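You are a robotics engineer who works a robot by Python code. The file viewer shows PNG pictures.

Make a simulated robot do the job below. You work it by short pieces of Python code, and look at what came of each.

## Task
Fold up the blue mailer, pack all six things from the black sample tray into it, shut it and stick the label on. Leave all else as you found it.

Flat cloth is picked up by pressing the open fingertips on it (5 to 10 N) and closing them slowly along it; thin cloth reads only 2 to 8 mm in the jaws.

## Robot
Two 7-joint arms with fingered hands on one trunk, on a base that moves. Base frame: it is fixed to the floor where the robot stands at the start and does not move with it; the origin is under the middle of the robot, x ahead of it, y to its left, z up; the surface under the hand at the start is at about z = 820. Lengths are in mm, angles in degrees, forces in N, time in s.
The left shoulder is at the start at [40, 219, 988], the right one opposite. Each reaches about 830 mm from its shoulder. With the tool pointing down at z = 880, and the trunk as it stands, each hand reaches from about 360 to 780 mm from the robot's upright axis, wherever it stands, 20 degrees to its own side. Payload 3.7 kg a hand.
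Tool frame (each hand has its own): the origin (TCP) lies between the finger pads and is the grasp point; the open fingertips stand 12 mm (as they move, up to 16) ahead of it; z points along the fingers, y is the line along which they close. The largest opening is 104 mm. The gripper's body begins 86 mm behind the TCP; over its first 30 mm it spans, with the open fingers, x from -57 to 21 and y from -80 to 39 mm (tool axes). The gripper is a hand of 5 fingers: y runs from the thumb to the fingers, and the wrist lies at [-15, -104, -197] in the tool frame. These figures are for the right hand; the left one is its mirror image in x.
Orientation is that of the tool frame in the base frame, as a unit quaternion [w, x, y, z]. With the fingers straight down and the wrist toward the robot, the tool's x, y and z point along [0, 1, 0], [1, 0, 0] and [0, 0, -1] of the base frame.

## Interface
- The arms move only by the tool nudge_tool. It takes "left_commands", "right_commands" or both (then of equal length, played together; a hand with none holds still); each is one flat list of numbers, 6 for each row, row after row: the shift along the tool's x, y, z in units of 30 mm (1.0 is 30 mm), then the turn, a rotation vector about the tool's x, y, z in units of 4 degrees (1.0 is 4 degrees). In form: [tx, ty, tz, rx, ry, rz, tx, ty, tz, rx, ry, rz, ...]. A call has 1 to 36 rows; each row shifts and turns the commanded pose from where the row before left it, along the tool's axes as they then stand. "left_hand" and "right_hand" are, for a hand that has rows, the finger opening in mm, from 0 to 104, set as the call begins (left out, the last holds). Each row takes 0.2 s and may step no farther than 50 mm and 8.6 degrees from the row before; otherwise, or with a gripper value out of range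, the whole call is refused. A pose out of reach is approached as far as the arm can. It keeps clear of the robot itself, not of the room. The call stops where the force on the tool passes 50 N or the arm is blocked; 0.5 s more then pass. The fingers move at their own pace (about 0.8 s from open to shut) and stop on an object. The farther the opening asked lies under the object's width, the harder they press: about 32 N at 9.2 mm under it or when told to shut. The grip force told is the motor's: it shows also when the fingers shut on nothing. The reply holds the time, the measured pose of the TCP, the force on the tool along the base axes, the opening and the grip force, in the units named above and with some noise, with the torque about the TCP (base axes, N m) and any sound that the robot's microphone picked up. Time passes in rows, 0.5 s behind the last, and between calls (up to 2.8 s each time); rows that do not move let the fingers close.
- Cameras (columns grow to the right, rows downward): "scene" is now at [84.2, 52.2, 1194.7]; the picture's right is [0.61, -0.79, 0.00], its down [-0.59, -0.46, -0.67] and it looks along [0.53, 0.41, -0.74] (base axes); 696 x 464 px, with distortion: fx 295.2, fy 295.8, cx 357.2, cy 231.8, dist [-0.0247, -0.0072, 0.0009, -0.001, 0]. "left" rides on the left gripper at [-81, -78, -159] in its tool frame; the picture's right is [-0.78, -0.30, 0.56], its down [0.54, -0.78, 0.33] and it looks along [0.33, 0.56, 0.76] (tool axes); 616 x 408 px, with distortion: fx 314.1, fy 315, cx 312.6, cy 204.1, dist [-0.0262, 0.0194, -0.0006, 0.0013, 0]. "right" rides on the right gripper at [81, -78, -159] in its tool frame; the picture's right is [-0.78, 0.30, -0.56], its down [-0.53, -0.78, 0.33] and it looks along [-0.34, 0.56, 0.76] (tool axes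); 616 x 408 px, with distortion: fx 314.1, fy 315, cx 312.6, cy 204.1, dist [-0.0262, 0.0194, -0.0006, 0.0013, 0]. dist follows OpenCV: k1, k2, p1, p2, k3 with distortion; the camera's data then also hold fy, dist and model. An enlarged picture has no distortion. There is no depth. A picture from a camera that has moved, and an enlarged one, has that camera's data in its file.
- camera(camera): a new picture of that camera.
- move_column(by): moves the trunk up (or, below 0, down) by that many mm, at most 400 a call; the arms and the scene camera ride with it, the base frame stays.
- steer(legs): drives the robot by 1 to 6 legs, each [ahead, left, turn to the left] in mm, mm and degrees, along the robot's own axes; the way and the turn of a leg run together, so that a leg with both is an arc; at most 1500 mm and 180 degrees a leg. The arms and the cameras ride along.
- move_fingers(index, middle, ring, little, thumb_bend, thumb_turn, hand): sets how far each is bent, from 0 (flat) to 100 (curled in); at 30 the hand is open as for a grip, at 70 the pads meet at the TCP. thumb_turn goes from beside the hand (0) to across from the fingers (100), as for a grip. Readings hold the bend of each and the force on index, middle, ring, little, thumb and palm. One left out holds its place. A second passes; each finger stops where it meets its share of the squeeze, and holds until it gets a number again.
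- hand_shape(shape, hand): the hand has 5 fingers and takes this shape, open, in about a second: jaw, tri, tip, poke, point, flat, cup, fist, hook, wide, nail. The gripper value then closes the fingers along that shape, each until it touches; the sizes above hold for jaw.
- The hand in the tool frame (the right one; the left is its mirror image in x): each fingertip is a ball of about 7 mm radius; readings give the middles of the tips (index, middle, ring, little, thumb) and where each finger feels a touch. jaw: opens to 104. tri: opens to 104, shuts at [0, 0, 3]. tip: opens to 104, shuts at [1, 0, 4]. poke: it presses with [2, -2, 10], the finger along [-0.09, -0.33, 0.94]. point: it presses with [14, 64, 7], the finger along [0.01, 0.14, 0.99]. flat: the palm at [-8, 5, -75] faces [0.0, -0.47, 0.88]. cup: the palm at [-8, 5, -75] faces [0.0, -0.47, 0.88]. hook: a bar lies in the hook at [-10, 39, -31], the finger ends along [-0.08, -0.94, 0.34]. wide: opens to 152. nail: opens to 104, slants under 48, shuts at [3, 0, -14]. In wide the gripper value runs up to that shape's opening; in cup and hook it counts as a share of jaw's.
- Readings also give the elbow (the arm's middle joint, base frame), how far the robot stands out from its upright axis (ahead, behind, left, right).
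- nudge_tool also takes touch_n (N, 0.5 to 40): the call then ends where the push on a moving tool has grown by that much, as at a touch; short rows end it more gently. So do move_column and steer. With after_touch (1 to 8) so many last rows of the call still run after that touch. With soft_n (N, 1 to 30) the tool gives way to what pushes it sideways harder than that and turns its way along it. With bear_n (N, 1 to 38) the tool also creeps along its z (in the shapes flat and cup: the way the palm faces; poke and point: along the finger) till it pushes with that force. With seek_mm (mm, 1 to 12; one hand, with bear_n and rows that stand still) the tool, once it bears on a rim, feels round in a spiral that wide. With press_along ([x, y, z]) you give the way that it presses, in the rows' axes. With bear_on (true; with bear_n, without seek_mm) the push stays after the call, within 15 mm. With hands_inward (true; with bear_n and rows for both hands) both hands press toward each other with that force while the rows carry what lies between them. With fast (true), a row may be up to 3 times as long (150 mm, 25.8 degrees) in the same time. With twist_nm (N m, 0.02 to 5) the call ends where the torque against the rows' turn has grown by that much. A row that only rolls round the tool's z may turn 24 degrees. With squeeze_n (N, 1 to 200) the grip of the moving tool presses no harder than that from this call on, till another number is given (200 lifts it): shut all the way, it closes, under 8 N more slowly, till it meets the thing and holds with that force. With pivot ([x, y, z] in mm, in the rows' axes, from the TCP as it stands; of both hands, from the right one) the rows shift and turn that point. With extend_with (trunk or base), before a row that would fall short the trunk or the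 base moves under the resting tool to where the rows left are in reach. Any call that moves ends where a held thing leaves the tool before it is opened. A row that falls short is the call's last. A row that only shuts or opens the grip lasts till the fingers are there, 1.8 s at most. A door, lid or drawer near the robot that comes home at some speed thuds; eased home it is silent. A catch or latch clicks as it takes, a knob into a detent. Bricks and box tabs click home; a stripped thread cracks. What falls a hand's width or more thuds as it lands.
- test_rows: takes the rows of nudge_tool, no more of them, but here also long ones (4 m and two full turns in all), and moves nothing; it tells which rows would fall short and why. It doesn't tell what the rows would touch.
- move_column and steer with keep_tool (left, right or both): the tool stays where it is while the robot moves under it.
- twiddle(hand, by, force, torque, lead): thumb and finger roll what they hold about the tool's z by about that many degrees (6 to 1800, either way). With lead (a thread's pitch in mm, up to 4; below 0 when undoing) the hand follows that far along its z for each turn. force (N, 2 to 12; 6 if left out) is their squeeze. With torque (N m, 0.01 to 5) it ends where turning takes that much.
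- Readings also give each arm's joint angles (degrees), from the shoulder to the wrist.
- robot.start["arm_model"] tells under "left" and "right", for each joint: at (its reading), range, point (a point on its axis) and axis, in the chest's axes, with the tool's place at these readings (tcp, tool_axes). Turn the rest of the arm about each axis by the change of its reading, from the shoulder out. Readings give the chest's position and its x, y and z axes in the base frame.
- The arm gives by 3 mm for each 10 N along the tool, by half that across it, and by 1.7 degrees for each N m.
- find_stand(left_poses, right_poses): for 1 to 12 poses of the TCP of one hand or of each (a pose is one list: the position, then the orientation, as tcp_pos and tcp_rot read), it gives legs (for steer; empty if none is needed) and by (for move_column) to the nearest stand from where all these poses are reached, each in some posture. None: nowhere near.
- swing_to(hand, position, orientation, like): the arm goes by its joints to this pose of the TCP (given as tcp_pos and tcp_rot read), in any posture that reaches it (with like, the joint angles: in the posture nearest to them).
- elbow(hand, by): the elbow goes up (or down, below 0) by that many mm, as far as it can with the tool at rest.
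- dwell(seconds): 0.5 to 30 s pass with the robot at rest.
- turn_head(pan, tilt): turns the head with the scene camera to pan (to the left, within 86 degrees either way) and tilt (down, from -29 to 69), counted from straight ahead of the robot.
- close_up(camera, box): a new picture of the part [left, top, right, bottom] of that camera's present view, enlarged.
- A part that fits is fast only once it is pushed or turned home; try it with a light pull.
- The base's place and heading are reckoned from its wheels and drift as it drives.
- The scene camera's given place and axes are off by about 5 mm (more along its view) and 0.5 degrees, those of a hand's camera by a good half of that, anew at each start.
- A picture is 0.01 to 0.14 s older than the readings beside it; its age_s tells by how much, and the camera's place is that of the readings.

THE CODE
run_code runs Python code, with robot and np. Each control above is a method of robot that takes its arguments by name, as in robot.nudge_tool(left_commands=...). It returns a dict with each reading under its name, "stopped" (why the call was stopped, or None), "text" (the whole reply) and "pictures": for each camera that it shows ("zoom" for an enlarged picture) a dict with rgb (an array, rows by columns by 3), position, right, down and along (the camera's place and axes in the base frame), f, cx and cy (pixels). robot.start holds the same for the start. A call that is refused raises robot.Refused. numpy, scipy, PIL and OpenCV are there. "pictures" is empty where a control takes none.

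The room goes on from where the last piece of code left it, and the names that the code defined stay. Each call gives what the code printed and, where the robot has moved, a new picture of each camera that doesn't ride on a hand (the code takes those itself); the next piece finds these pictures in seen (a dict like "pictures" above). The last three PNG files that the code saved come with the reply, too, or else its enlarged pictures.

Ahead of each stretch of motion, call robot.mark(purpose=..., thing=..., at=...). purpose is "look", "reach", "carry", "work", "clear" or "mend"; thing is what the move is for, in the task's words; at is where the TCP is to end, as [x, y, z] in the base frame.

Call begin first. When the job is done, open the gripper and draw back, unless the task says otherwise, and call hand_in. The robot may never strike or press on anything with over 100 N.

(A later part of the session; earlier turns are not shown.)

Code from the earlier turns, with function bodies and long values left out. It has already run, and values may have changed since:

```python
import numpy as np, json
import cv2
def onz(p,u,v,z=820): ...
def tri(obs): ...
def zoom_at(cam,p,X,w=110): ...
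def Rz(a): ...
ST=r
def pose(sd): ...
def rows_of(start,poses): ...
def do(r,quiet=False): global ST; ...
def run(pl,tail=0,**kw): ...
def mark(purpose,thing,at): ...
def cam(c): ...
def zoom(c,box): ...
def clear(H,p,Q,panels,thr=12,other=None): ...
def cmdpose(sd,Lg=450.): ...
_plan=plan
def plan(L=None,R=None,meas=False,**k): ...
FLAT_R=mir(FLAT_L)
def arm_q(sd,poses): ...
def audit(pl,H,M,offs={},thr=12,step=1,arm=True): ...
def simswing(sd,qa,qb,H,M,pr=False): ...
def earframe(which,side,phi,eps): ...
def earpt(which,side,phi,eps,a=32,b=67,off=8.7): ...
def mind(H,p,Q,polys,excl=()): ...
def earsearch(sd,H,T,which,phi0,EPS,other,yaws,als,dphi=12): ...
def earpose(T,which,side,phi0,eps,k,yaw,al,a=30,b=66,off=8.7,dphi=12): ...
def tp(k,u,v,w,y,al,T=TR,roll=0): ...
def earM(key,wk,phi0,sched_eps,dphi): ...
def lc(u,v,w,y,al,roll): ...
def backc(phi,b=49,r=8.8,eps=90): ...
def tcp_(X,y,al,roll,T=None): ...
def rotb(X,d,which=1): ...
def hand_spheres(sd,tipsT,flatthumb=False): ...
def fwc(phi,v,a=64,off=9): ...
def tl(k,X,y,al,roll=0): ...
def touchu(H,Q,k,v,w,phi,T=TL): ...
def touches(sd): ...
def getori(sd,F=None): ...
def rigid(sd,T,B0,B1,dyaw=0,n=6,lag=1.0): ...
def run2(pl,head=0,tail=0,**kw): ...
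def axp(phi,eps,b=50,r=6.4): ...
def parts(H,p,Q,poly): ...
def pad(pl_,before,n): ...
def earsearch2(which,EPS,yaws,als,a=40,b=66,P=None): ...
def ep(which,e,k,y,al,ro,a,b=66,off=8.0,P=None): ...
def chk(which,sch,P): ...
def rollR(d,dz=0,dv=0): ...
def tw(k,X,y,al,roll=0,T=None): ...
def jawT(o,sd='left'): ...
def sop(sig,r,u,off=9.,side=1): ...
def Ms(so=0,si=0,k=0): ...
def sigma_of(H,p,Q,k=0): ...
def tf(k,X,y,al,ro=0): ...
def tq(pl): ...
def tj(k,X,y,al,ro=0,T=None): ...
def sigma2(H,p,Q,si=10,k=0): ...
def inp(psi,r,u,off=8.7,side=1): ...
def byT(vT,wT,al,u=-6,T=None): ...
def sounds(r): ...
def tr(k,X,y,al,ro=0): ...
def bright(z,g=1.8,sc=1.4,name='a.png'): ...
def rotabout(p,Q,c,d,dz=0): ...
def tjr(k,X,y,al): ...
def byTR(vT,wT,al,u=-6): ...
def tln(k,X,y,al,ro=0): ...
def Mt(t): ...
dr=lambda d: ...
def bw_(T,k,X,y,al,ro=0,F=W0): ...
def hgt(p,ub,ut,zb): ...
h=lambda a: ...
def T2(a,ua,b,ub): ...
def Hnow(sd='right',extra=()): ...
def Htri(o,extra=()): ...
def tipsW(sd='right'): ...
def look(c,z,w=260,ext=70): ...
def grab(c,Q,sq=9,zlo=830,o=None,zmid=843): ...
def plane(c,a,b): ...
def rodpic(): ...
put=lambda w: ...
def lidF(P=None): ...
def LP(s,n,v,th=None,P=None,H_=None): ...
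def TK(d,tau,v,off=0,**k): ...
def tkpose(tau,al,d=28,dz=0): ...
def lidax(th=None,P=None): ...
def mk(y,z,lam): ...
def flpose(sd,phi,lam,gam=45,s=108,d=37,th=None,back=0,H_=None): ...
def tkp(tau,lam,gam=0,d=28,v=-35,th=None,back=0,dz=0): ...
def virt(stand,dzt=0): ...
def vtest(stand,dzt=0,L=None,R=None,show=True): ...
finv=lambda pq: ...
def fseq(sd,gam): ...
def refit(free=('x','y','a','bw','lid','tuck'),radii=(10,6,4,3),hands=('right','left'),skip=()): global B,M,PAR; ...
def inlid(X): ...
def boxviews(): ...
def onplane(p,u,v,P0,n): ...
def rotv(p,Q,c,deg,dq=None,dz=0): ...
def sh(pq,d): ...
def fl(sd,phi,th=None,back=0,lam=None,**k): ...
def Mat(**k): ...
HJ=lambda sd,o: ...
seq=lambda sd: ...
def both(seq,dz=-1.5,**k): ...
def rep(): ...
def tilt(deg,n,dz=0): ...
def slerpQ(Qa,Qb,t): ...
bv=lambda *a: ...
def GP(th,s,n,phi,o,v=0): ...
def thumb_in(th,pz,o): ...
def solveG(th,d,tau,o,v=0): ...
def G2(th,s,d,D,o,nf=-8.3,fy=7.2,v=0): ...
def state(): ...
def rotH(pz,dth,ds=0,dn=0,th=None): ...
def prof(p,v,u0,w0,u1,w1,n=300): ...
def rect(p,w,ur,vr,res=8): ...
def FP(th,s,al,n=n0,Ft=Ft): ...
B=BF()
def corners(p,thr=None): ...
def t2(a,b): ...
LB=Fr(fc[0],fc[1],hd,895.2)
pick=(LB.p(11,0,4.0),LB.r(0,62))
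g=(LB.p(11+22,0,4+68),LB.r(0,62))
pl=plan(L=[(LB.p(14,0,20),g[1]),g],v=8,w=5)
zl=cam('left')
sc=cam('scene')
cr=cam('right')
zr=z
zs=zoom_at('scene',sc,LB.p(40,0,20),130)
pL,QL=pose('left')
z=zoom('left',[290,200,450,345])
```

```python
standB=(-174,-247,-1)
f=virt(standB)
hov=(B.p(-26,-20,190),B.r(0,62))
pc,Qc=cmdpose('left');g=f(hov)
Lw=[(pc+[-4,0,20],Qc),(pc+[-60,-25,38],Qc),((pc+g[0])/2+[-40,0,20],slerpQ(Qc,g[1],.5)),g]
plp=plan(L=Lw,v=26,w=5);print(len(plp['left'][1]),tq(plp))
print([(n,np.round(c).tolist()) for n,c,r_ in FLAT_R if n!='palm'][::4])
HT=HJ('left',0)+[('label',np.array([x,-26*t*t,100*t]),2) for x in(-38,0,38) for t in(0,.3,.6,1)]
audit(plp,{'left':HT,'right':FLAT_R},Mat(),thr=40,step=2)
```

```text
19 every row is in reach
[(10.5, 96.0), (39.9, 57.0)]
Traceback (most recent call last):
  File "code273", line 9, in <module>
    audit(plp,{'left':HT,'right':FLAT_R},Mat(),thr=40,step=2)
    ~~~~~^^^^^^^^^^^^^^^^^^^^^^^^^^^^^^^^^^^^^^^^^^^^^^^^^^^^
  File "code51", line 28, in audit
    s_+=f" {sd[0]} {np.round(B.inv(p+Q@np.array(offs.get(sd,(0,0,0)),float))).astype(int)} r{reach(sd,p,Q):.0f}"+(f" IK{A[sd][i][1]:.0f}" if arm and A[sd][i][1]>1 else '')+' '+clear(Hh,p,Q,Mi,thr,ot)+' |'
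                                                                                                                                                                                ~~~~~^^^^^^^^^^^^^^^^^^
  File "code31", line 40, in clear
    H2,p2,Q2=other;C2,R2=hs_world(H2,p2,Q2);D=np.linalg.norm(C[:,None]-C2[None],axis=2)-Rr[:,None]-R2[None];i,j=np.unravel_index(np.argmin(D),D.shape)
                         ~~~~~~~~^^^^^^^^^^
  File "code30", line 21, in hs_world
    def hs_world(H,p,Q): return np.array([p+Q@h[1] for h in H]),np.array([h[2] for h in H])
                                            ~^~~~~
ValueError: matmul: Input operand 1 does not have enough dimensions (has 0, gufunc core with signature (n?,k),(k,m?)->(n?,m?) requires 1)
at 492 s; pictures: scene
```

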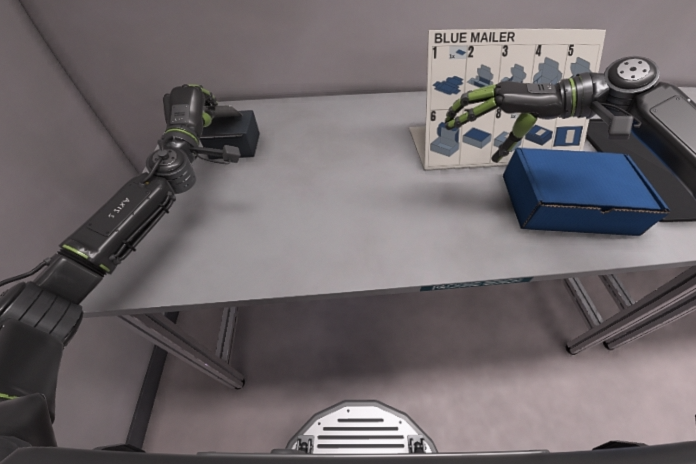

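```python
print(FLAT_R)
HFR=hand_spheres('right',FLAT_R,True)
audit(plp,{'left':HT,'right':HFR},Mat(),thr=40,step=2)
pR,QR=pose('right');print(np.round([pR+QR@np.array(t) for t in FLAT_R]))
```

```text
[[10.5, 96.1, -24.2], [-9.8, 105.2, -20.1], [-32.4, 98.4, -24.0], [-54.9, 76.2, -36.0], [39.9, 57.0, -47.4]]
0  l [106 832 158] r498  |
2  l [ 72 818 181] r457  |
4  l [ 35 785 186] r412  |
6  l [ 11 740 187] r381  |
8  l [ -5 693 188] r359  |
10  l [-21 645 188] r343  |
12  l [-37 596 189] r334  |
14  l [-51 548 189] r333  |
16  l [-62 499 190] r340  |
18  l [-69 466 190] r349  |
left [ 46.  16. -67. 118. -41. -78.  67.]
[[ 391.   98. 1062.]
 [ 413.  102. 1063.]
 [ 433.   89. 1062.]
 [ 448.   59. 1062.]
 [ 351.   62. 1062.]]
at 492 s; pictures: none, as the robot has not moved
```

```python
mark('carry','the label',hov[0])
r=run(plp)
if not r['stopped']:
    x,y,hd_=ST['robot x, y, heading'];d=Rz(-hd_)@np.array([standB[0]-x,standB[1]+6-y,0])
    r=do(robot.steer(legs=[[float(d[0]),float(d[1]),0]]));print(ST['robot x, y, heading'])
    r=do(robot.hand_shape(shape='flat',hand='right'));print(ST['right_fingertips'])
print(ST['left_fingertips'],ST['left_touch'])
zl=cam('left');bright(zl,1.2,2,'c.png')
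z=zoom('scene',[250,70,480,250]);bright(z,1.3,1.6,'a.png')
cr=cam('right');bright(cr,1.3,2,'b.png')
```

```text
t 496.6 stopped: None
  l [357.5, 216.8, 1009.2] F [-0.4, -0.5, 1.1] open 0.0 ff [5.3, 5.2, 0.0, 0.0, 10.8, 0.0] q [46, 16, -67, 118, -41, -80, 67]
  r [382.5, 24.0, 992.0] F [0.2, 0.0, 0.2] open 95.7 ff [0.1, 0.1, 0.0, 0.1, 0.0, 0.0] q [77, 53, -68, 72, 139, -65, -68]
  # left joints allow a turn about the tool's z of: [240.0, -60.0]
t 499.8 stopped: None
  l [351.2, -273.3, 1009.8] F [0.0, 0.6, -0.2] open 0.0 ff [5.7, 5.0, 0.0, 0.0, 10.8, 0.0] q [46, 16, -67, 118, -41, -80, 67]
  r [376.1, -466.1, 993.0] F [-0.8, -1.0, -0.1] open 95.7 ff [0.0, 0.0, 0.0, 0.0, 0.1, 0.0] q [77, 53, -68, 73, 139, -65, -68]
[-179.8, -246.6, -1.4]
t 500.7 stopped: None
  l [352.3, -275.2, 1008.7] F [0.4, 0.7, -0.9] open 0.0 ff [5.7, 5.1, 0.0, 0.1, 10.8, 0.0] q [46, 16, -67, 118, -41, -80, 67]
  r [375.6, -467.2, 991.6] F [-0.1, -0.3, -0.2] open 0.0 ff [0.1, 0.0, 0.0, 0.0, 0.0, 0.0] q [77, 53, -68, 73, 139, -65, -68]
[[11.3, 94.4, -22.8], [-9.7, 99.6, -14.3], [-32.4, 92.8, -19.4], [-53.7, 73.6, -33.0], [48.0, 51.8, -45.2]]
[[-8.4, 3.1, 4.0], [8.1, 4.2, 2.8], [24.7, -4.0, -66.3], [36.6, -5.4, -70.7], [0.1, -7.2, 1.9]] [[-8.1, -0.4, 2.7], [8.6, -0.9, 3.2], None, None, [0.3, -1.8, 3.3]]
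at 501 s; pictures: scene, c.png, a.png, b.png
```

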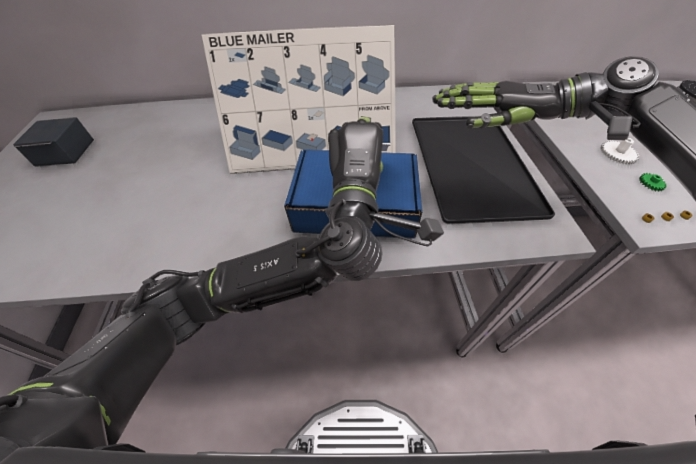

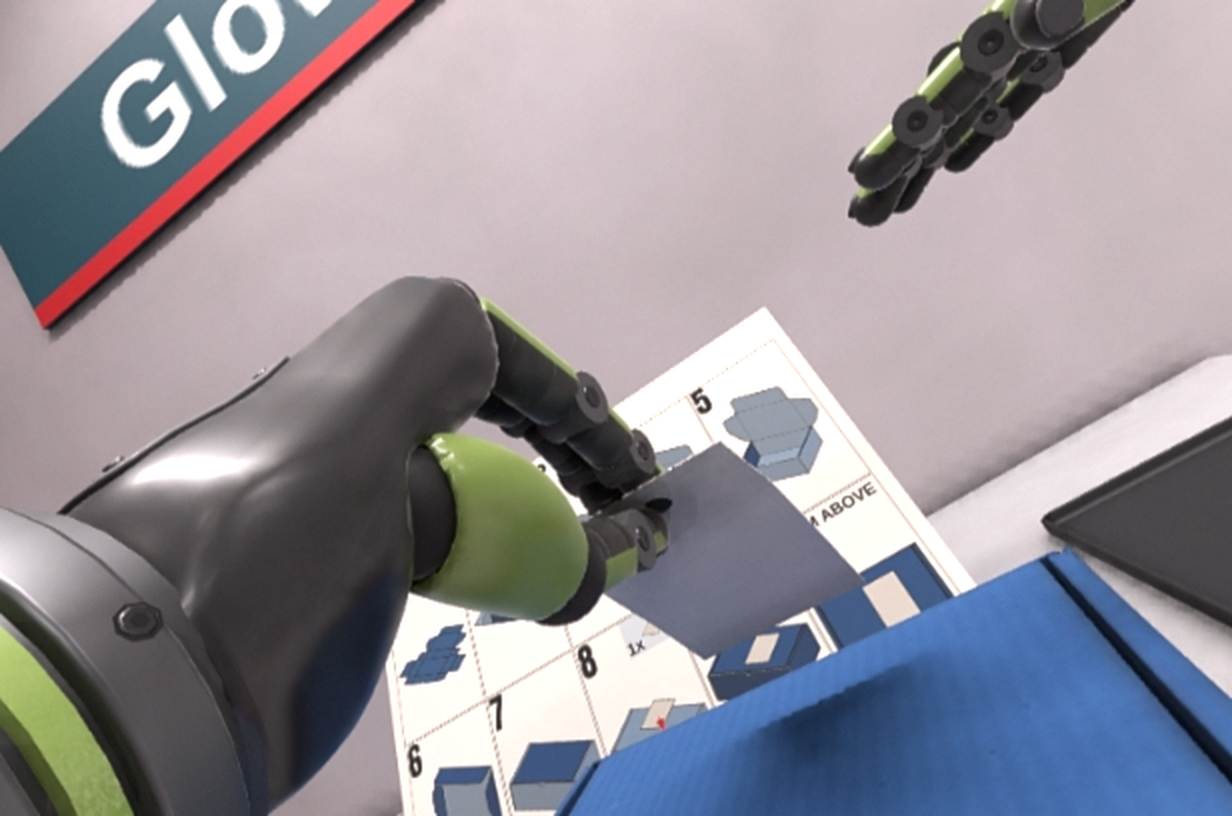

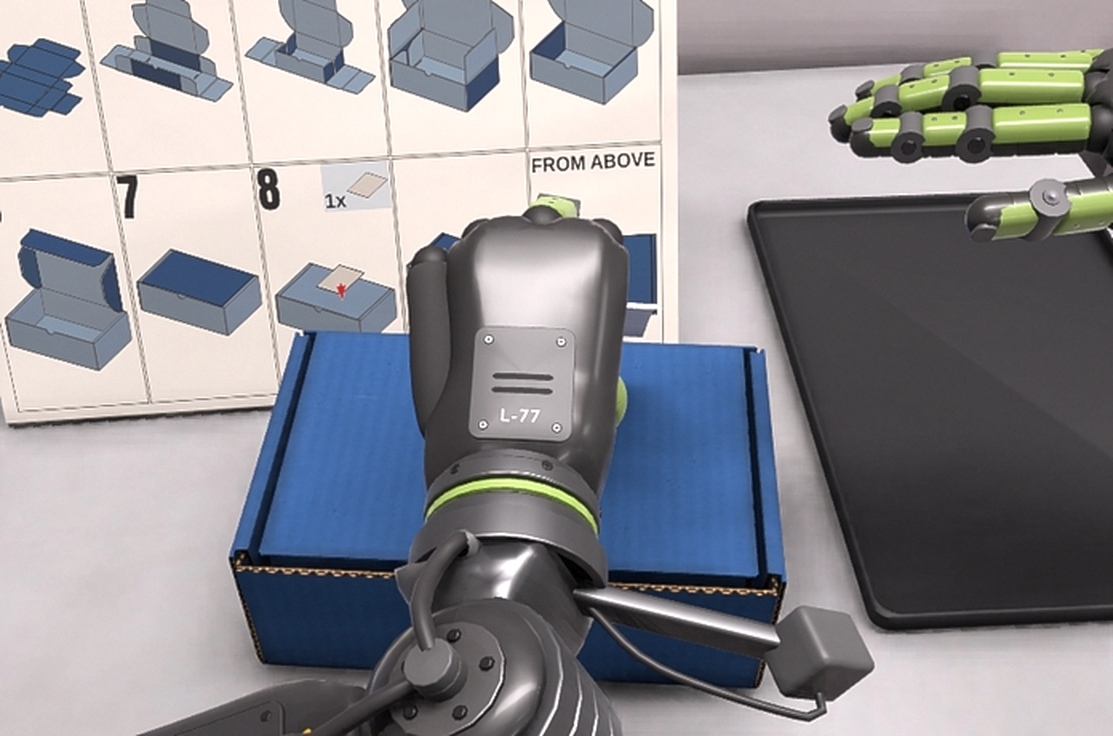

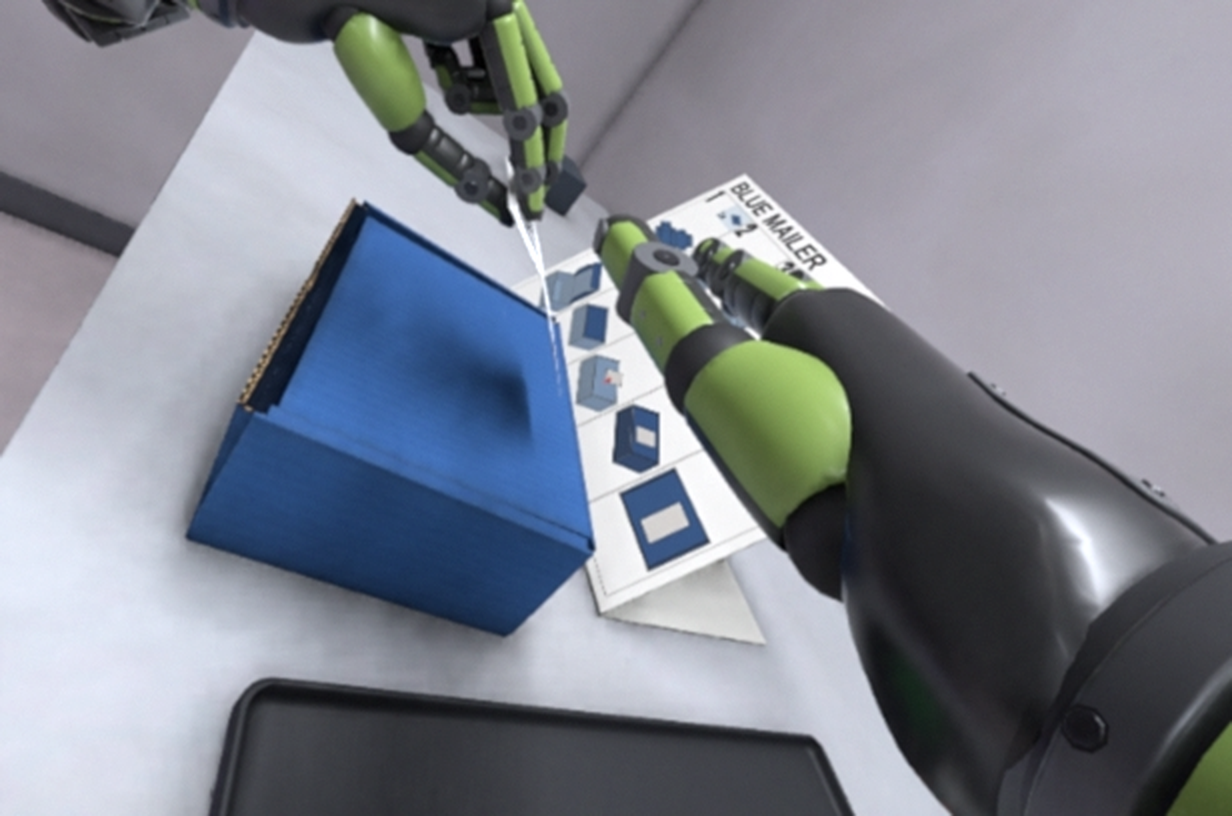

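```python
zs=zoom('scene',[275,135,435,245]);bright(zs,1.5,2,'a.png')
zr=zoom('right',[100,70,320,300]);bright(zr,1.5,2,'b.png')
zl=zoom('left',[270,205,616,408]);bright(zl,1.3,2,'c.png')
print(zr['rgb'].shape,zl['rgb'].shape)
```

```text
(411, 616, 3) (411, 616, 3)
at 501 s; pictures: a.png, b.png, c.png
```

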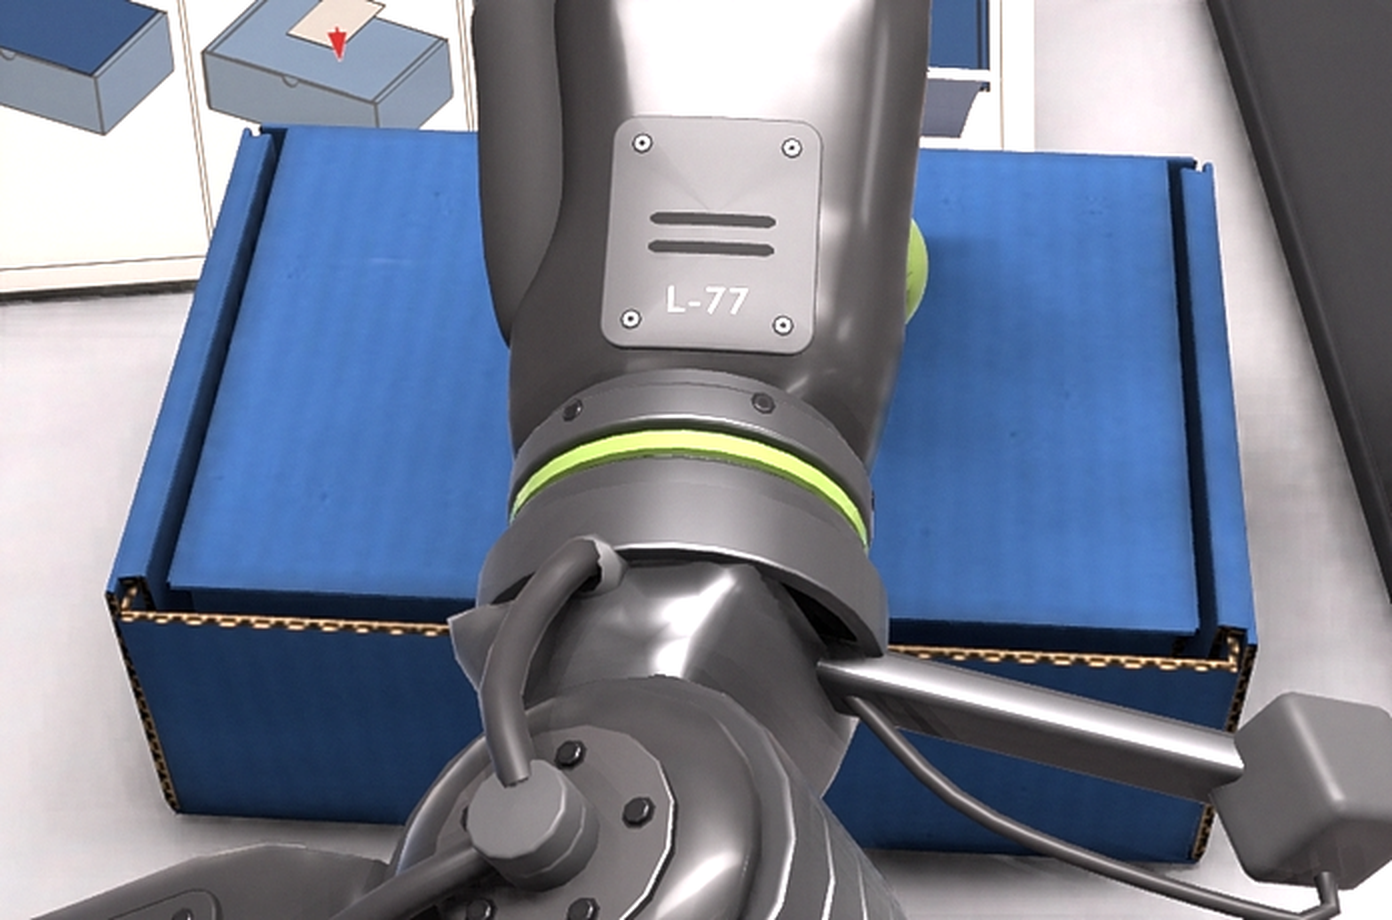

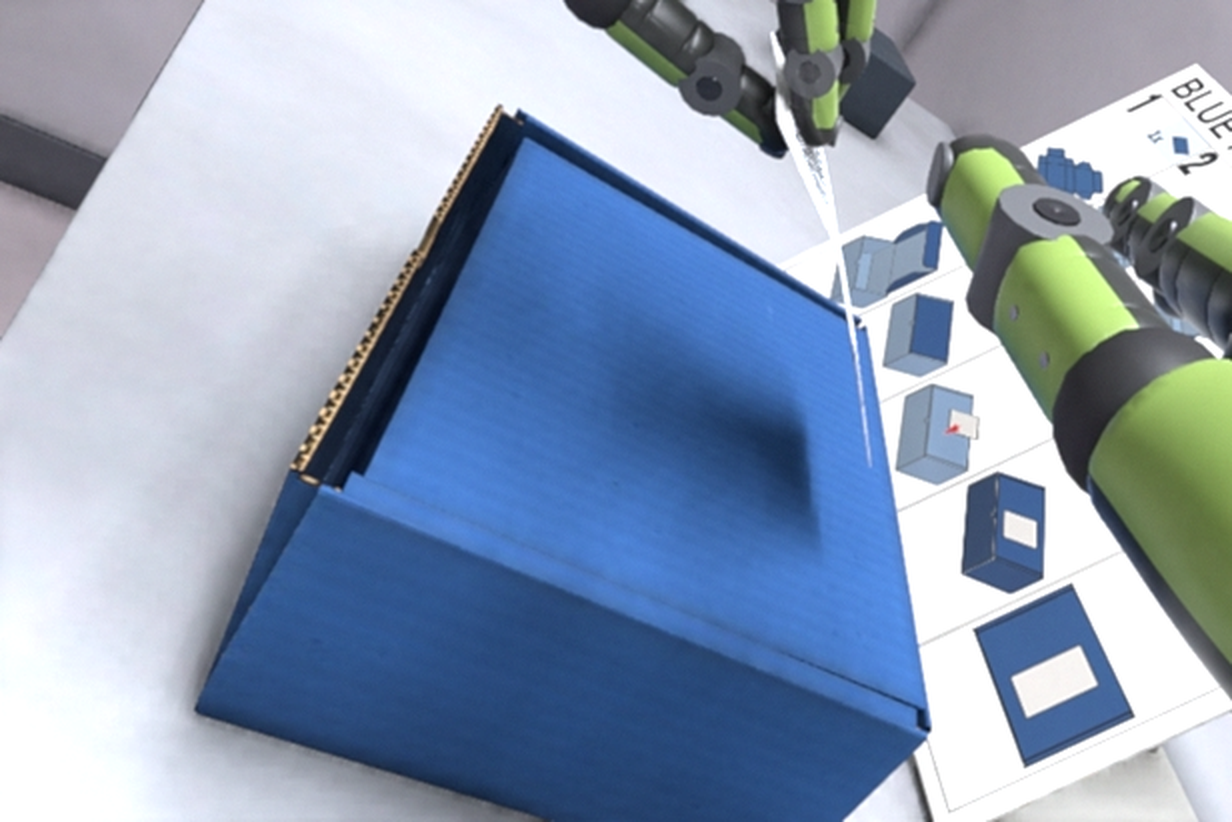

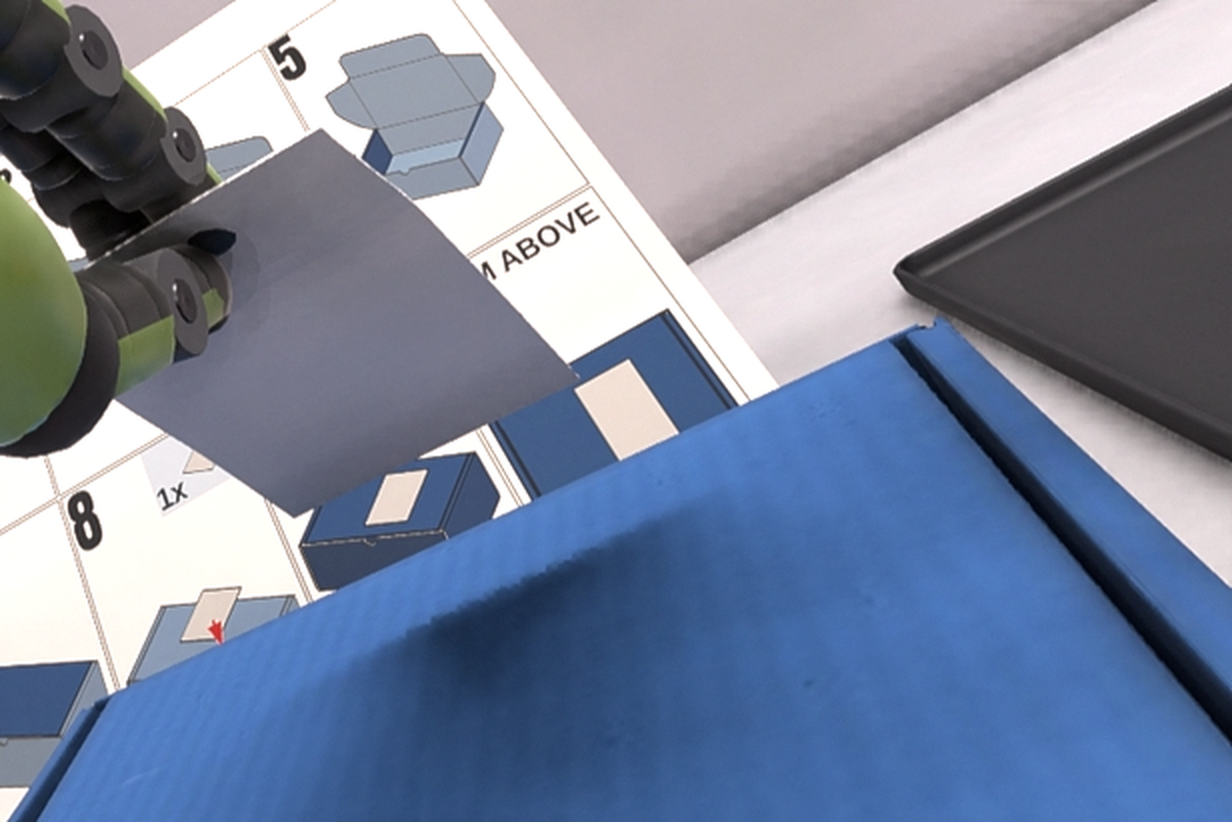

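```python
def t3(s=None,r=None,l=None):
    ob=[(p,a[0]/2,a[1]/2) for p,a in((zs,s),(zr,r),(zl,l)) if a is not None];X,e=tri(ob);return X,np.round(e,1)
pts={'lidFL':t3((169,584),(525,138)),'lidBL':t3((287,126),None,(108,699)),'lidBR':t3((1167,157),None,(889,338)),
 'wallFRtop':t3((1256,645),(291,467)),'botFR':t3((1197,861),(196,711)),'sideBR':t3((1212,166),(928,731),(944,319)),
 'labFarR':t3((960,137),(871,467),(580,380)),'labNearR':t3((989,72),None,(321,128))}
pL,QL=pose('left')
for k,(X,e) in pts.items(): print(k,np.round(X,1),np.round(B.inv(X),1),e,np.round(QL.T@(X-pL),1) if 'lab' in k else '')
print('lidFR',np.round(B.inv(onz(zs,1197/2,633/2,pts['lidFL'][0][2])),1))
zf=pts['labFarR'][0][2];X=onz(zl,294/2,516/2,zf);print('labFarL',np.round(B.inv(X),1),np.round(QL.T@(X-pL),1))
print(getori('left'),np.round(B.inv(pL),1))
```

```text
lidFL [ 314.  -130.1  900. ] [-81.1 116.5  80. ] [0.7 0.7] 
lidBL [ 480.8 -142.9  901.7] [ 86.2 118.1  81.7] [1.5 1.5] 
lidBR [ 463.9 -380.8  900. ] [  89.9 -120.3   80. ] [0.5 0.5] 
wallFRtop [ 278.5 -373.5  908.4] [ -95.4 -129.1   88.4] [2. 2.] 
botFR [ 285.7 -373.8  822.4] [ -88.2 -128.8    2.4] [0.5 0.5] 
sideBR [ 452.8 -390.3  904.7] [  79.7 -130.8   84.7] [0.5 1.8 2.2] 
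labFarR [ 423.  -318.4  937.3] [ 43.8 -61.7 117.3] [0.7 0.8 1.3] [-36.8 -27.3  99.3]
labNearR [ 345.5 -312.4 1012. ] [-33.9 -62.5 192. ] [0.5 0.5] [-37.7   1.4  -4.6]
lidFR [ -82.4 -117.5   80. ]
labFarL [ 42.2  13.3 117.3] [ 38.2 -28.5  97.7]
[-0.3 61.6  0.2] [-30.4 -24.8 188.7]
at 501 s; pictures: none, as the robot has not moved
```

```python
vL=-21.0;Qp=B.r(0.3,62)
def lab_pose(b):
    a2,a3=np.radians([44.5-2*b,48-3*b]);return (B.p(56.8-(22+38*(np.cos(a2)+np.cos(a3))),vL,82.6+15.2+38*(np.sin(a2)+np.sin(a3))),Qp)
Lw=[(B.p(-19,vL,165),Qp)]+[lab_pose(b) for b in(0,4,8,12,16)]
for g in Lw: print(np.round(B.inv(g[0]),1))
MID=np.array([-9.8,105.2,-20.1])
def RP(u,v,w,yaw=90,al=20):
    Q=B.r(yaw,al);return (B.p(u,v,w)-Q@MID,Q)
Rw=[RP(42,-82,135)]
plq=plan(L=Lw,R=Rw,v=9,w=3);print(len(plq['left'][1]),tq(plq))
audit(plq,{'left':HJ('left',0),'right':HFR},Mat(),thr=25,step=3)
plr=_plan(R=[RP(42,-35,112),RP(42,-20,88)],start={'right':Rw[-1]},v=12,w=3)
for p,Q in plr['right'][1]:
    print(np.round(B.inv(p+Q@MID)),clear(HFR,p,Q,Mat(),20,(HJ('left',0),*Lw[-1])))
print(robot.test_rows(right_commands=rows_of(cmdpose('right'),plq['right'][1]+plr['right'][1]+[RP(0,-20,88),RP(-40,-20,88)]))['text'])
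print(np.round(arm_q('right',plq['right'][1]+plr['right'][1])[-1][0]))
```

```text
[-19. -21. 165.]
[-17.7 -21.  152.7]
[-26.5 -21.  142.7]
[-33.3 -21.  131.4]
[-38. -21. 119.]
[-40.3 -21.  106. ]
13 every row is in reach
0  l [-28 -23 186] r351  | r [  11 -211  169] r517  |
3  l [-19 -21 166] r365  | r [  17 -202  146] r528  |
6  l [-25 -21 145] r368  | r [  22 -192  122] r540  |
9  l [-36 -21 124] r368  | r [  28 -182   98] r552  |
12  l [-40 -21 106] r374 fw:thumb 15; lid:thumb 9; tuck:thumb 15 | r [  32 -174   80] r562  |
left [ 38.  19. -73. 112. -53. -76.  79.]
right [ 77.  36. -74.  54. 132. -74. -79.]
[ 42. -77. 134.] 
[ 42. -66. 131.] 
[ 42. -55. 126.] 
[ 42. -45. 120.] 
[ 42. -35. 112.] other index-index 44
[ 42. -27. 102.] bw:little 16; lid:middle 12; other index-index 43
[ 42. -22.  93.] bw:little 7; lid:middle 3; fl1:thumb 19; so1:thumb 18; si1:thumb 17; other thumb-index 43
[ 42. -20.  88.] bw:little 2; lid:middle -2; fl1:thumb 14; so1:thumb 14; si1:thumb 12; other thumb-index 42
every row is in reach
right fingertips at the last pose, as now bent (base frame): [[321.0, -279.0, 907.0], [343.0, -273.0, 900.0], [364.0, -283.0, 903.0], [384.0, -307.0, 909.0], [281.0, -323.0, 913.0]]
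[ 73.  30. -76.  53. 131. -66. -80.]
at 501 s; pictures: scene
```

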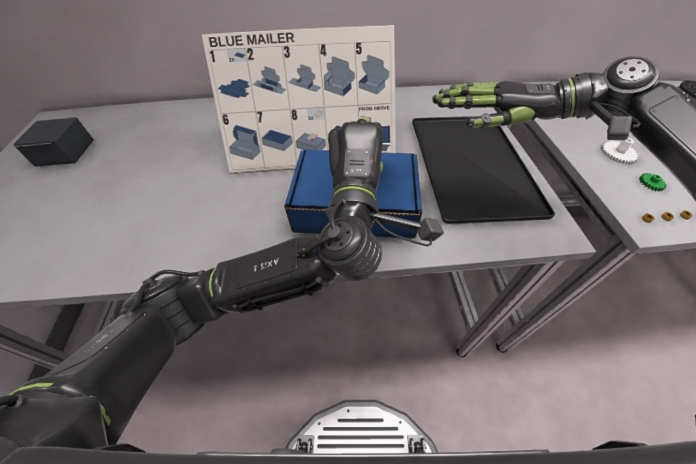

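```python
mark('carry','the label, onto the lid of the blue mailer',Lw[-1][0])
r=run(plq,tail=2)
print(ST['left_fingertips'],ST['left_touch'],ST.get('left_mean force'));print(ST['right_fingertips'])
print(np.round(B.inv(pose('left')[0]),1),getori('left'))
zs=zoom('scene',[275,115,435,235]);bright(zs,1.3,1.8,'a.png')
zr=cam('right');bright(zr,1.3,2,'b.png')
zl=zoom('left',[250,170,500,360]);bright(zl,1.3,2,'c.png')
```

```text
t 504.7 stopped: None
  l [342.2, -272.0, 925.6] F [-0.6, -0.6, 1.1] open 0.0 ff [5.7, 4.2, 0.0, 0.0, 10.0, 0.0] q [38, 18, -73, 112, -54, -76, 78]
  r [400.5, -430.1, 900.2] F [0.4, -0.8, -0.1] open 0.0 ff [0.1, 0.1, 0.0, 0.0, 0.1, 0.0] q [76, 37, -74, 54, 132, -74, -80]
  # left joints allow a turn about the tool's z of: [150.0, -60.0]
  # right joints allow a turn about the tool's z of: [60.0, -30.0]
[[-9.3, 4.3, 4.1], [9.2, 4.7, 3.2], [24.7, -4.0, -66.3], [36.6, -5.4, -70.7], [-1.5, -7.1, 2.2]] [[-8.0, -1.2, 3.2], [9.3, -1.7, 2.7], None, None, [-1.5, -2.4, 2.8]] [0.01, 0.6, -0.1]
[[12.1, 93.5, -21.2], [-10.2, 106.2, -20.0], [-33.3, 97.5, -24.4], [-54.9, 73.9, -33.8], [39.7, 57.2, -47.4]]
[-40.7 -22.5 105.6] [ 0.1 62.1  0.2]
at 505 s; pictures: scene, a.png, b.png, c.png
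```

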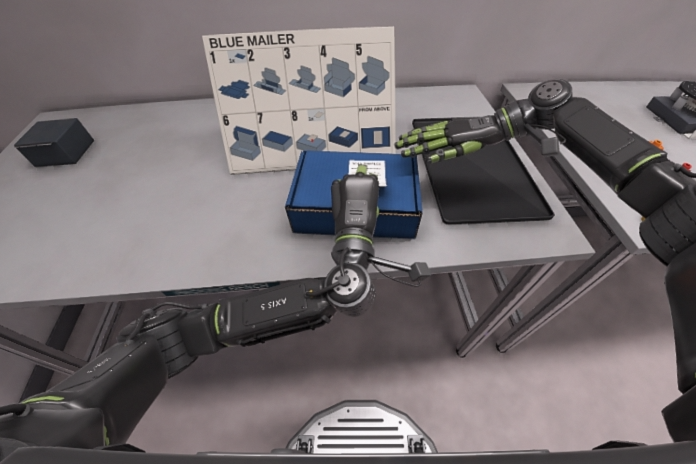

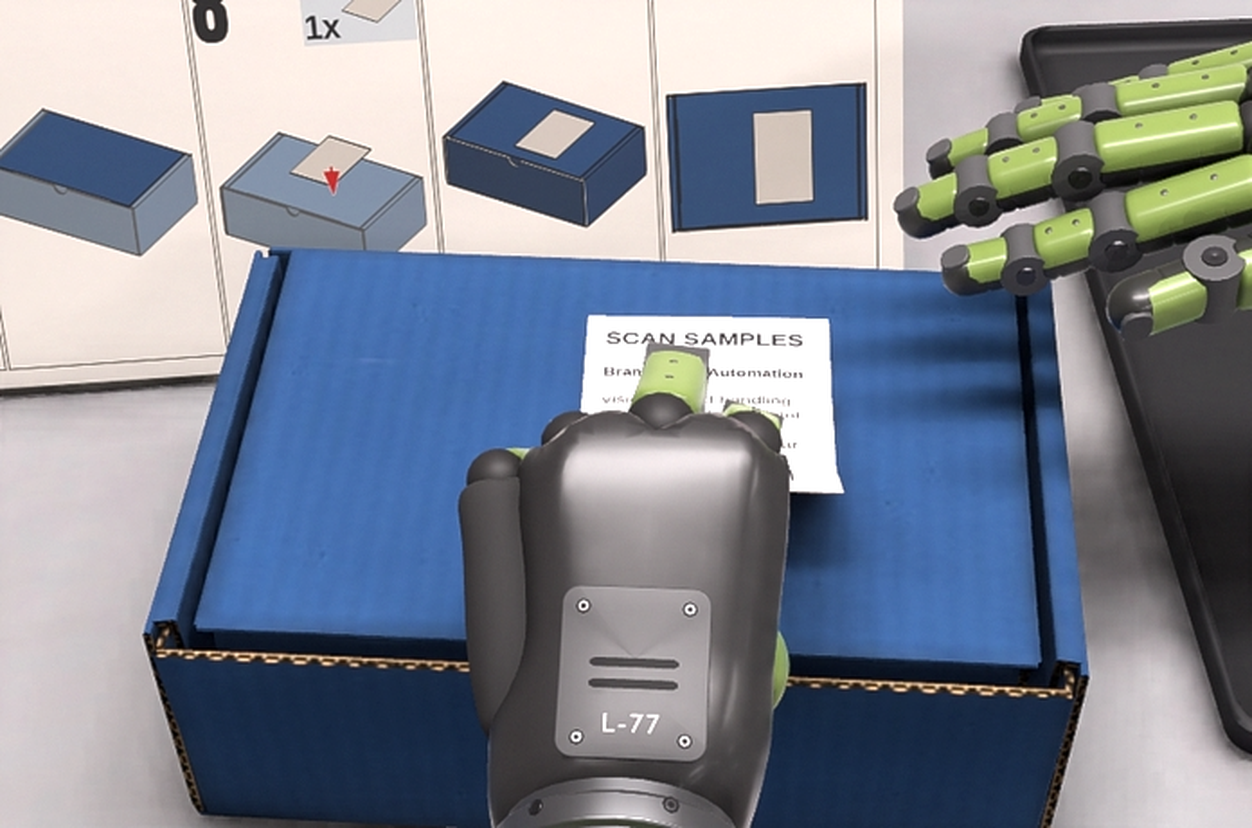

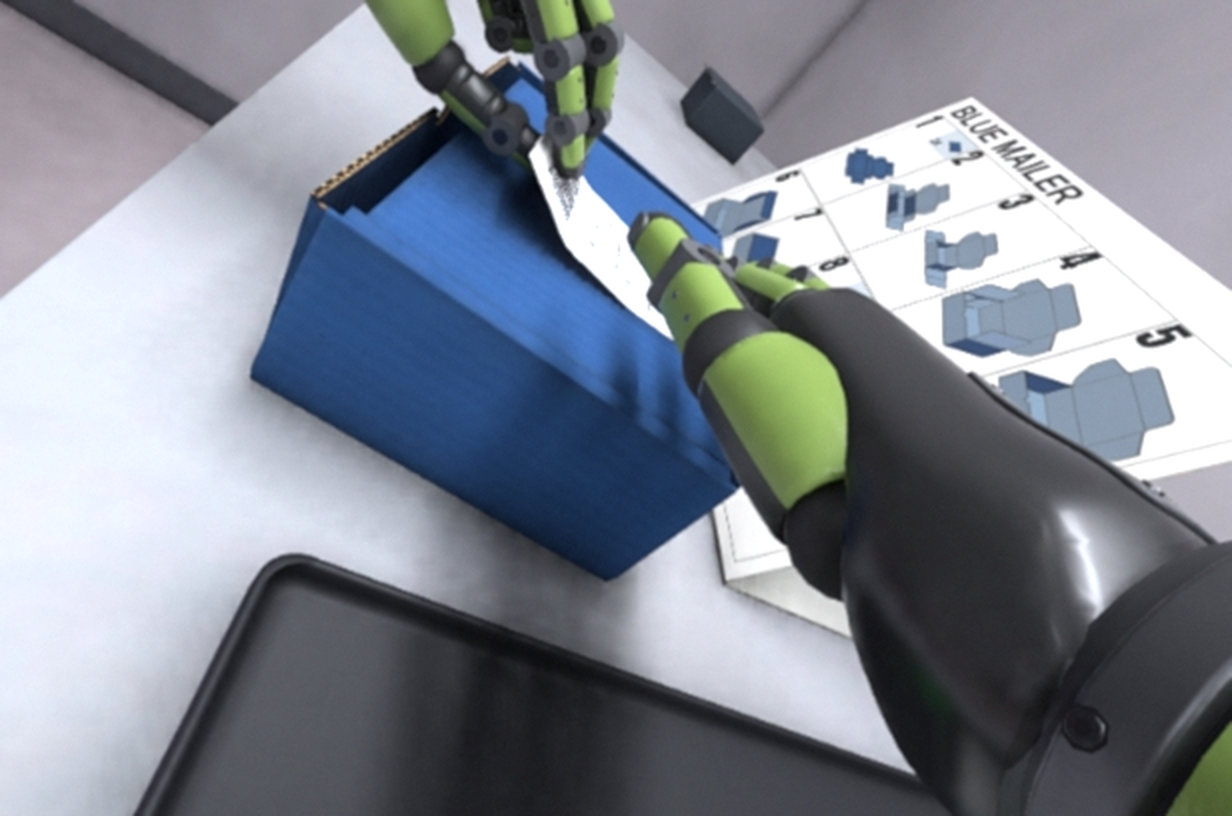

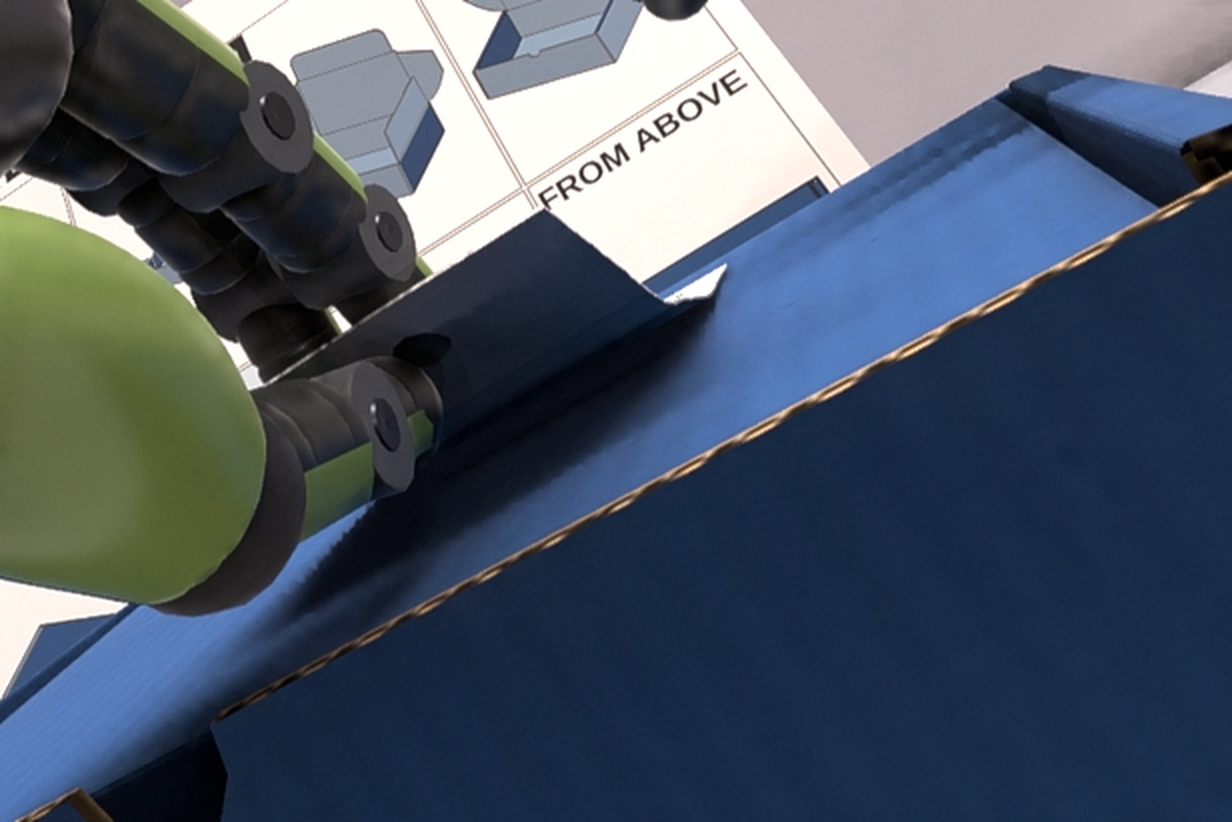

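```python
Hl=cv2.getPerspectiveTransform(np.float32([(291,252),(1019,273),(1039,665),(195,628)]),np.float32([(85.4,118),(85.4,-118),(-81,-118),(-81,118)]))
print(np.round(cv2.perspectiveTransform(np.float32([[(589,316),(829,319),(833,395)]]),Hl)[0],1))
for nm,uv,w in(('BL',(291,252),83),('BR',(1019,273),83),('FR',(1039,665),80.5),('FL',(195,628),80.5),('labL',(589,316),83.3),('labR',(829,319),83.3)): print(nm,np.round(B.inv(onz(zs,uv[0]/1.8,uv[1]/1.8,820+w)),1))
for nm,a,b in(('farR',(829,319),(726,264)),('nearR',(844,493),(545,208))):
    X,e=tri([(zs,a[0]/1.8,a[1]/1.8),(zl,b[0]/2,b[1]/2)]);print(nm,np.round(B.inv(X),1),np.round(e,1))
print(np.round([B.inv(t) for t in tipsW('right')],1))
```

```text
[[ 58.2  17.5]
 [ 60.3 -58.1]
 [ 25.2 -60. ]]
BL [ 85.1 117.   83. ]
BR [  86.8 -120.8   83. ]
FR [ -82.1 -117.5   80.5]
FL [-81.2 116.4  80.5]
labL [57.1 16.7 83.3]
labR [ 59.7 -59.4  83.3]
farR [ 59.3 -58.8  83.4] [0.6 0.6]
nearR [-49.1 -61.4 110.2] [0.8 0.8]
[[  19.   -94.5  132.3]
 [  41.3  -82.2  135.6]
 [  64.4  -91.9  136.7]
 [  86.  -117.3  137.4]
 [  -8.6 -137.6  144.4]]
at 505 s; pictures: none, as the robot has not moved
```

```python
plr=plan(R=[RP(44,-38,116),RP(44,-17,100)],v=14,w=3)
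mark('work','the label, pressed onto the lid',RP(44,-17,87)[0])
r=run(plr)
r=run(plan(R=[RP(44,-17,78)],v=3.5,w=3,ease=False),tail=2,touch_n=7)
print(ST['right_touch'],ST.get('right_mean force'));print(np.round([B.inv(t) for t in tipsW('right')],1),np.round(B.inv(cmdpose('right')[0]+cmdpose('right')[1]@MID),1))
zs=zoom('scene',[275,115,435,235]);bright(zs,1.3,1.8,'a.png')
zl=zoom('left',[250,170,500,360]);bright(zl,1.3,2,'c.png')
```

```text
t 506.5 stopped: None
  l [341.7, -271.6, 926.7] F [0.0, -1.3, -0.1] open 0.0 ff [5.7, 4.1, 0.1, 0.0, 9.9, 0.0] q [38, 18, -72, 113, -53, -76, 77]
  r [409.1, -363.3, 865.1] F [-0.5, 0.5, -0.7] open 0.0 ff [0.1, 0.1, 0.0, 0.0, 0.0, 0.0] q [74, 30, -74, 54, 129, -68, -77]
  # right joints allow a turn about the tool's z of: [50.0, -30.0]
t 508.8 stopped: None
  l [341.4, -271.7, 926.9] F [0.9, 0.4, 0.0] open 0.0 ff [5.6, 3.6, 0.0, 0.0, 9.7, 0.0] q [38, 18, -72, 112, -53, -76, 77]
  r [409.3, -364.5, 848.1] F [-0.8, 0.1, 6.2] open 96.1 ff [0.5, 3.5, 2.6, 0.0, 0.0, 0.0] q [72, 29, -75, 52, 131, -66, -81]
  # right joints allow a turn about the tool's z of: [40.0, -20.0]
[[12.0, 94.1, -20.6], [-11.0, 106.8, -16.9], [-33.4, 96.7, -21.2], None, None] [-0.68, -1.05, 5.89]
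[[ 21.9 -28.6  87.8]
 [ 43.4 -16.5  87.7]
 [ 66.6 -26.4  88.5]
 [ 87.6 -51.6  88.7]
 [ -8.1 -74.6  92. ]] [ 43.9 -16.9  78.4]
at 509 s; pictures: scene, a.png, c.png
```

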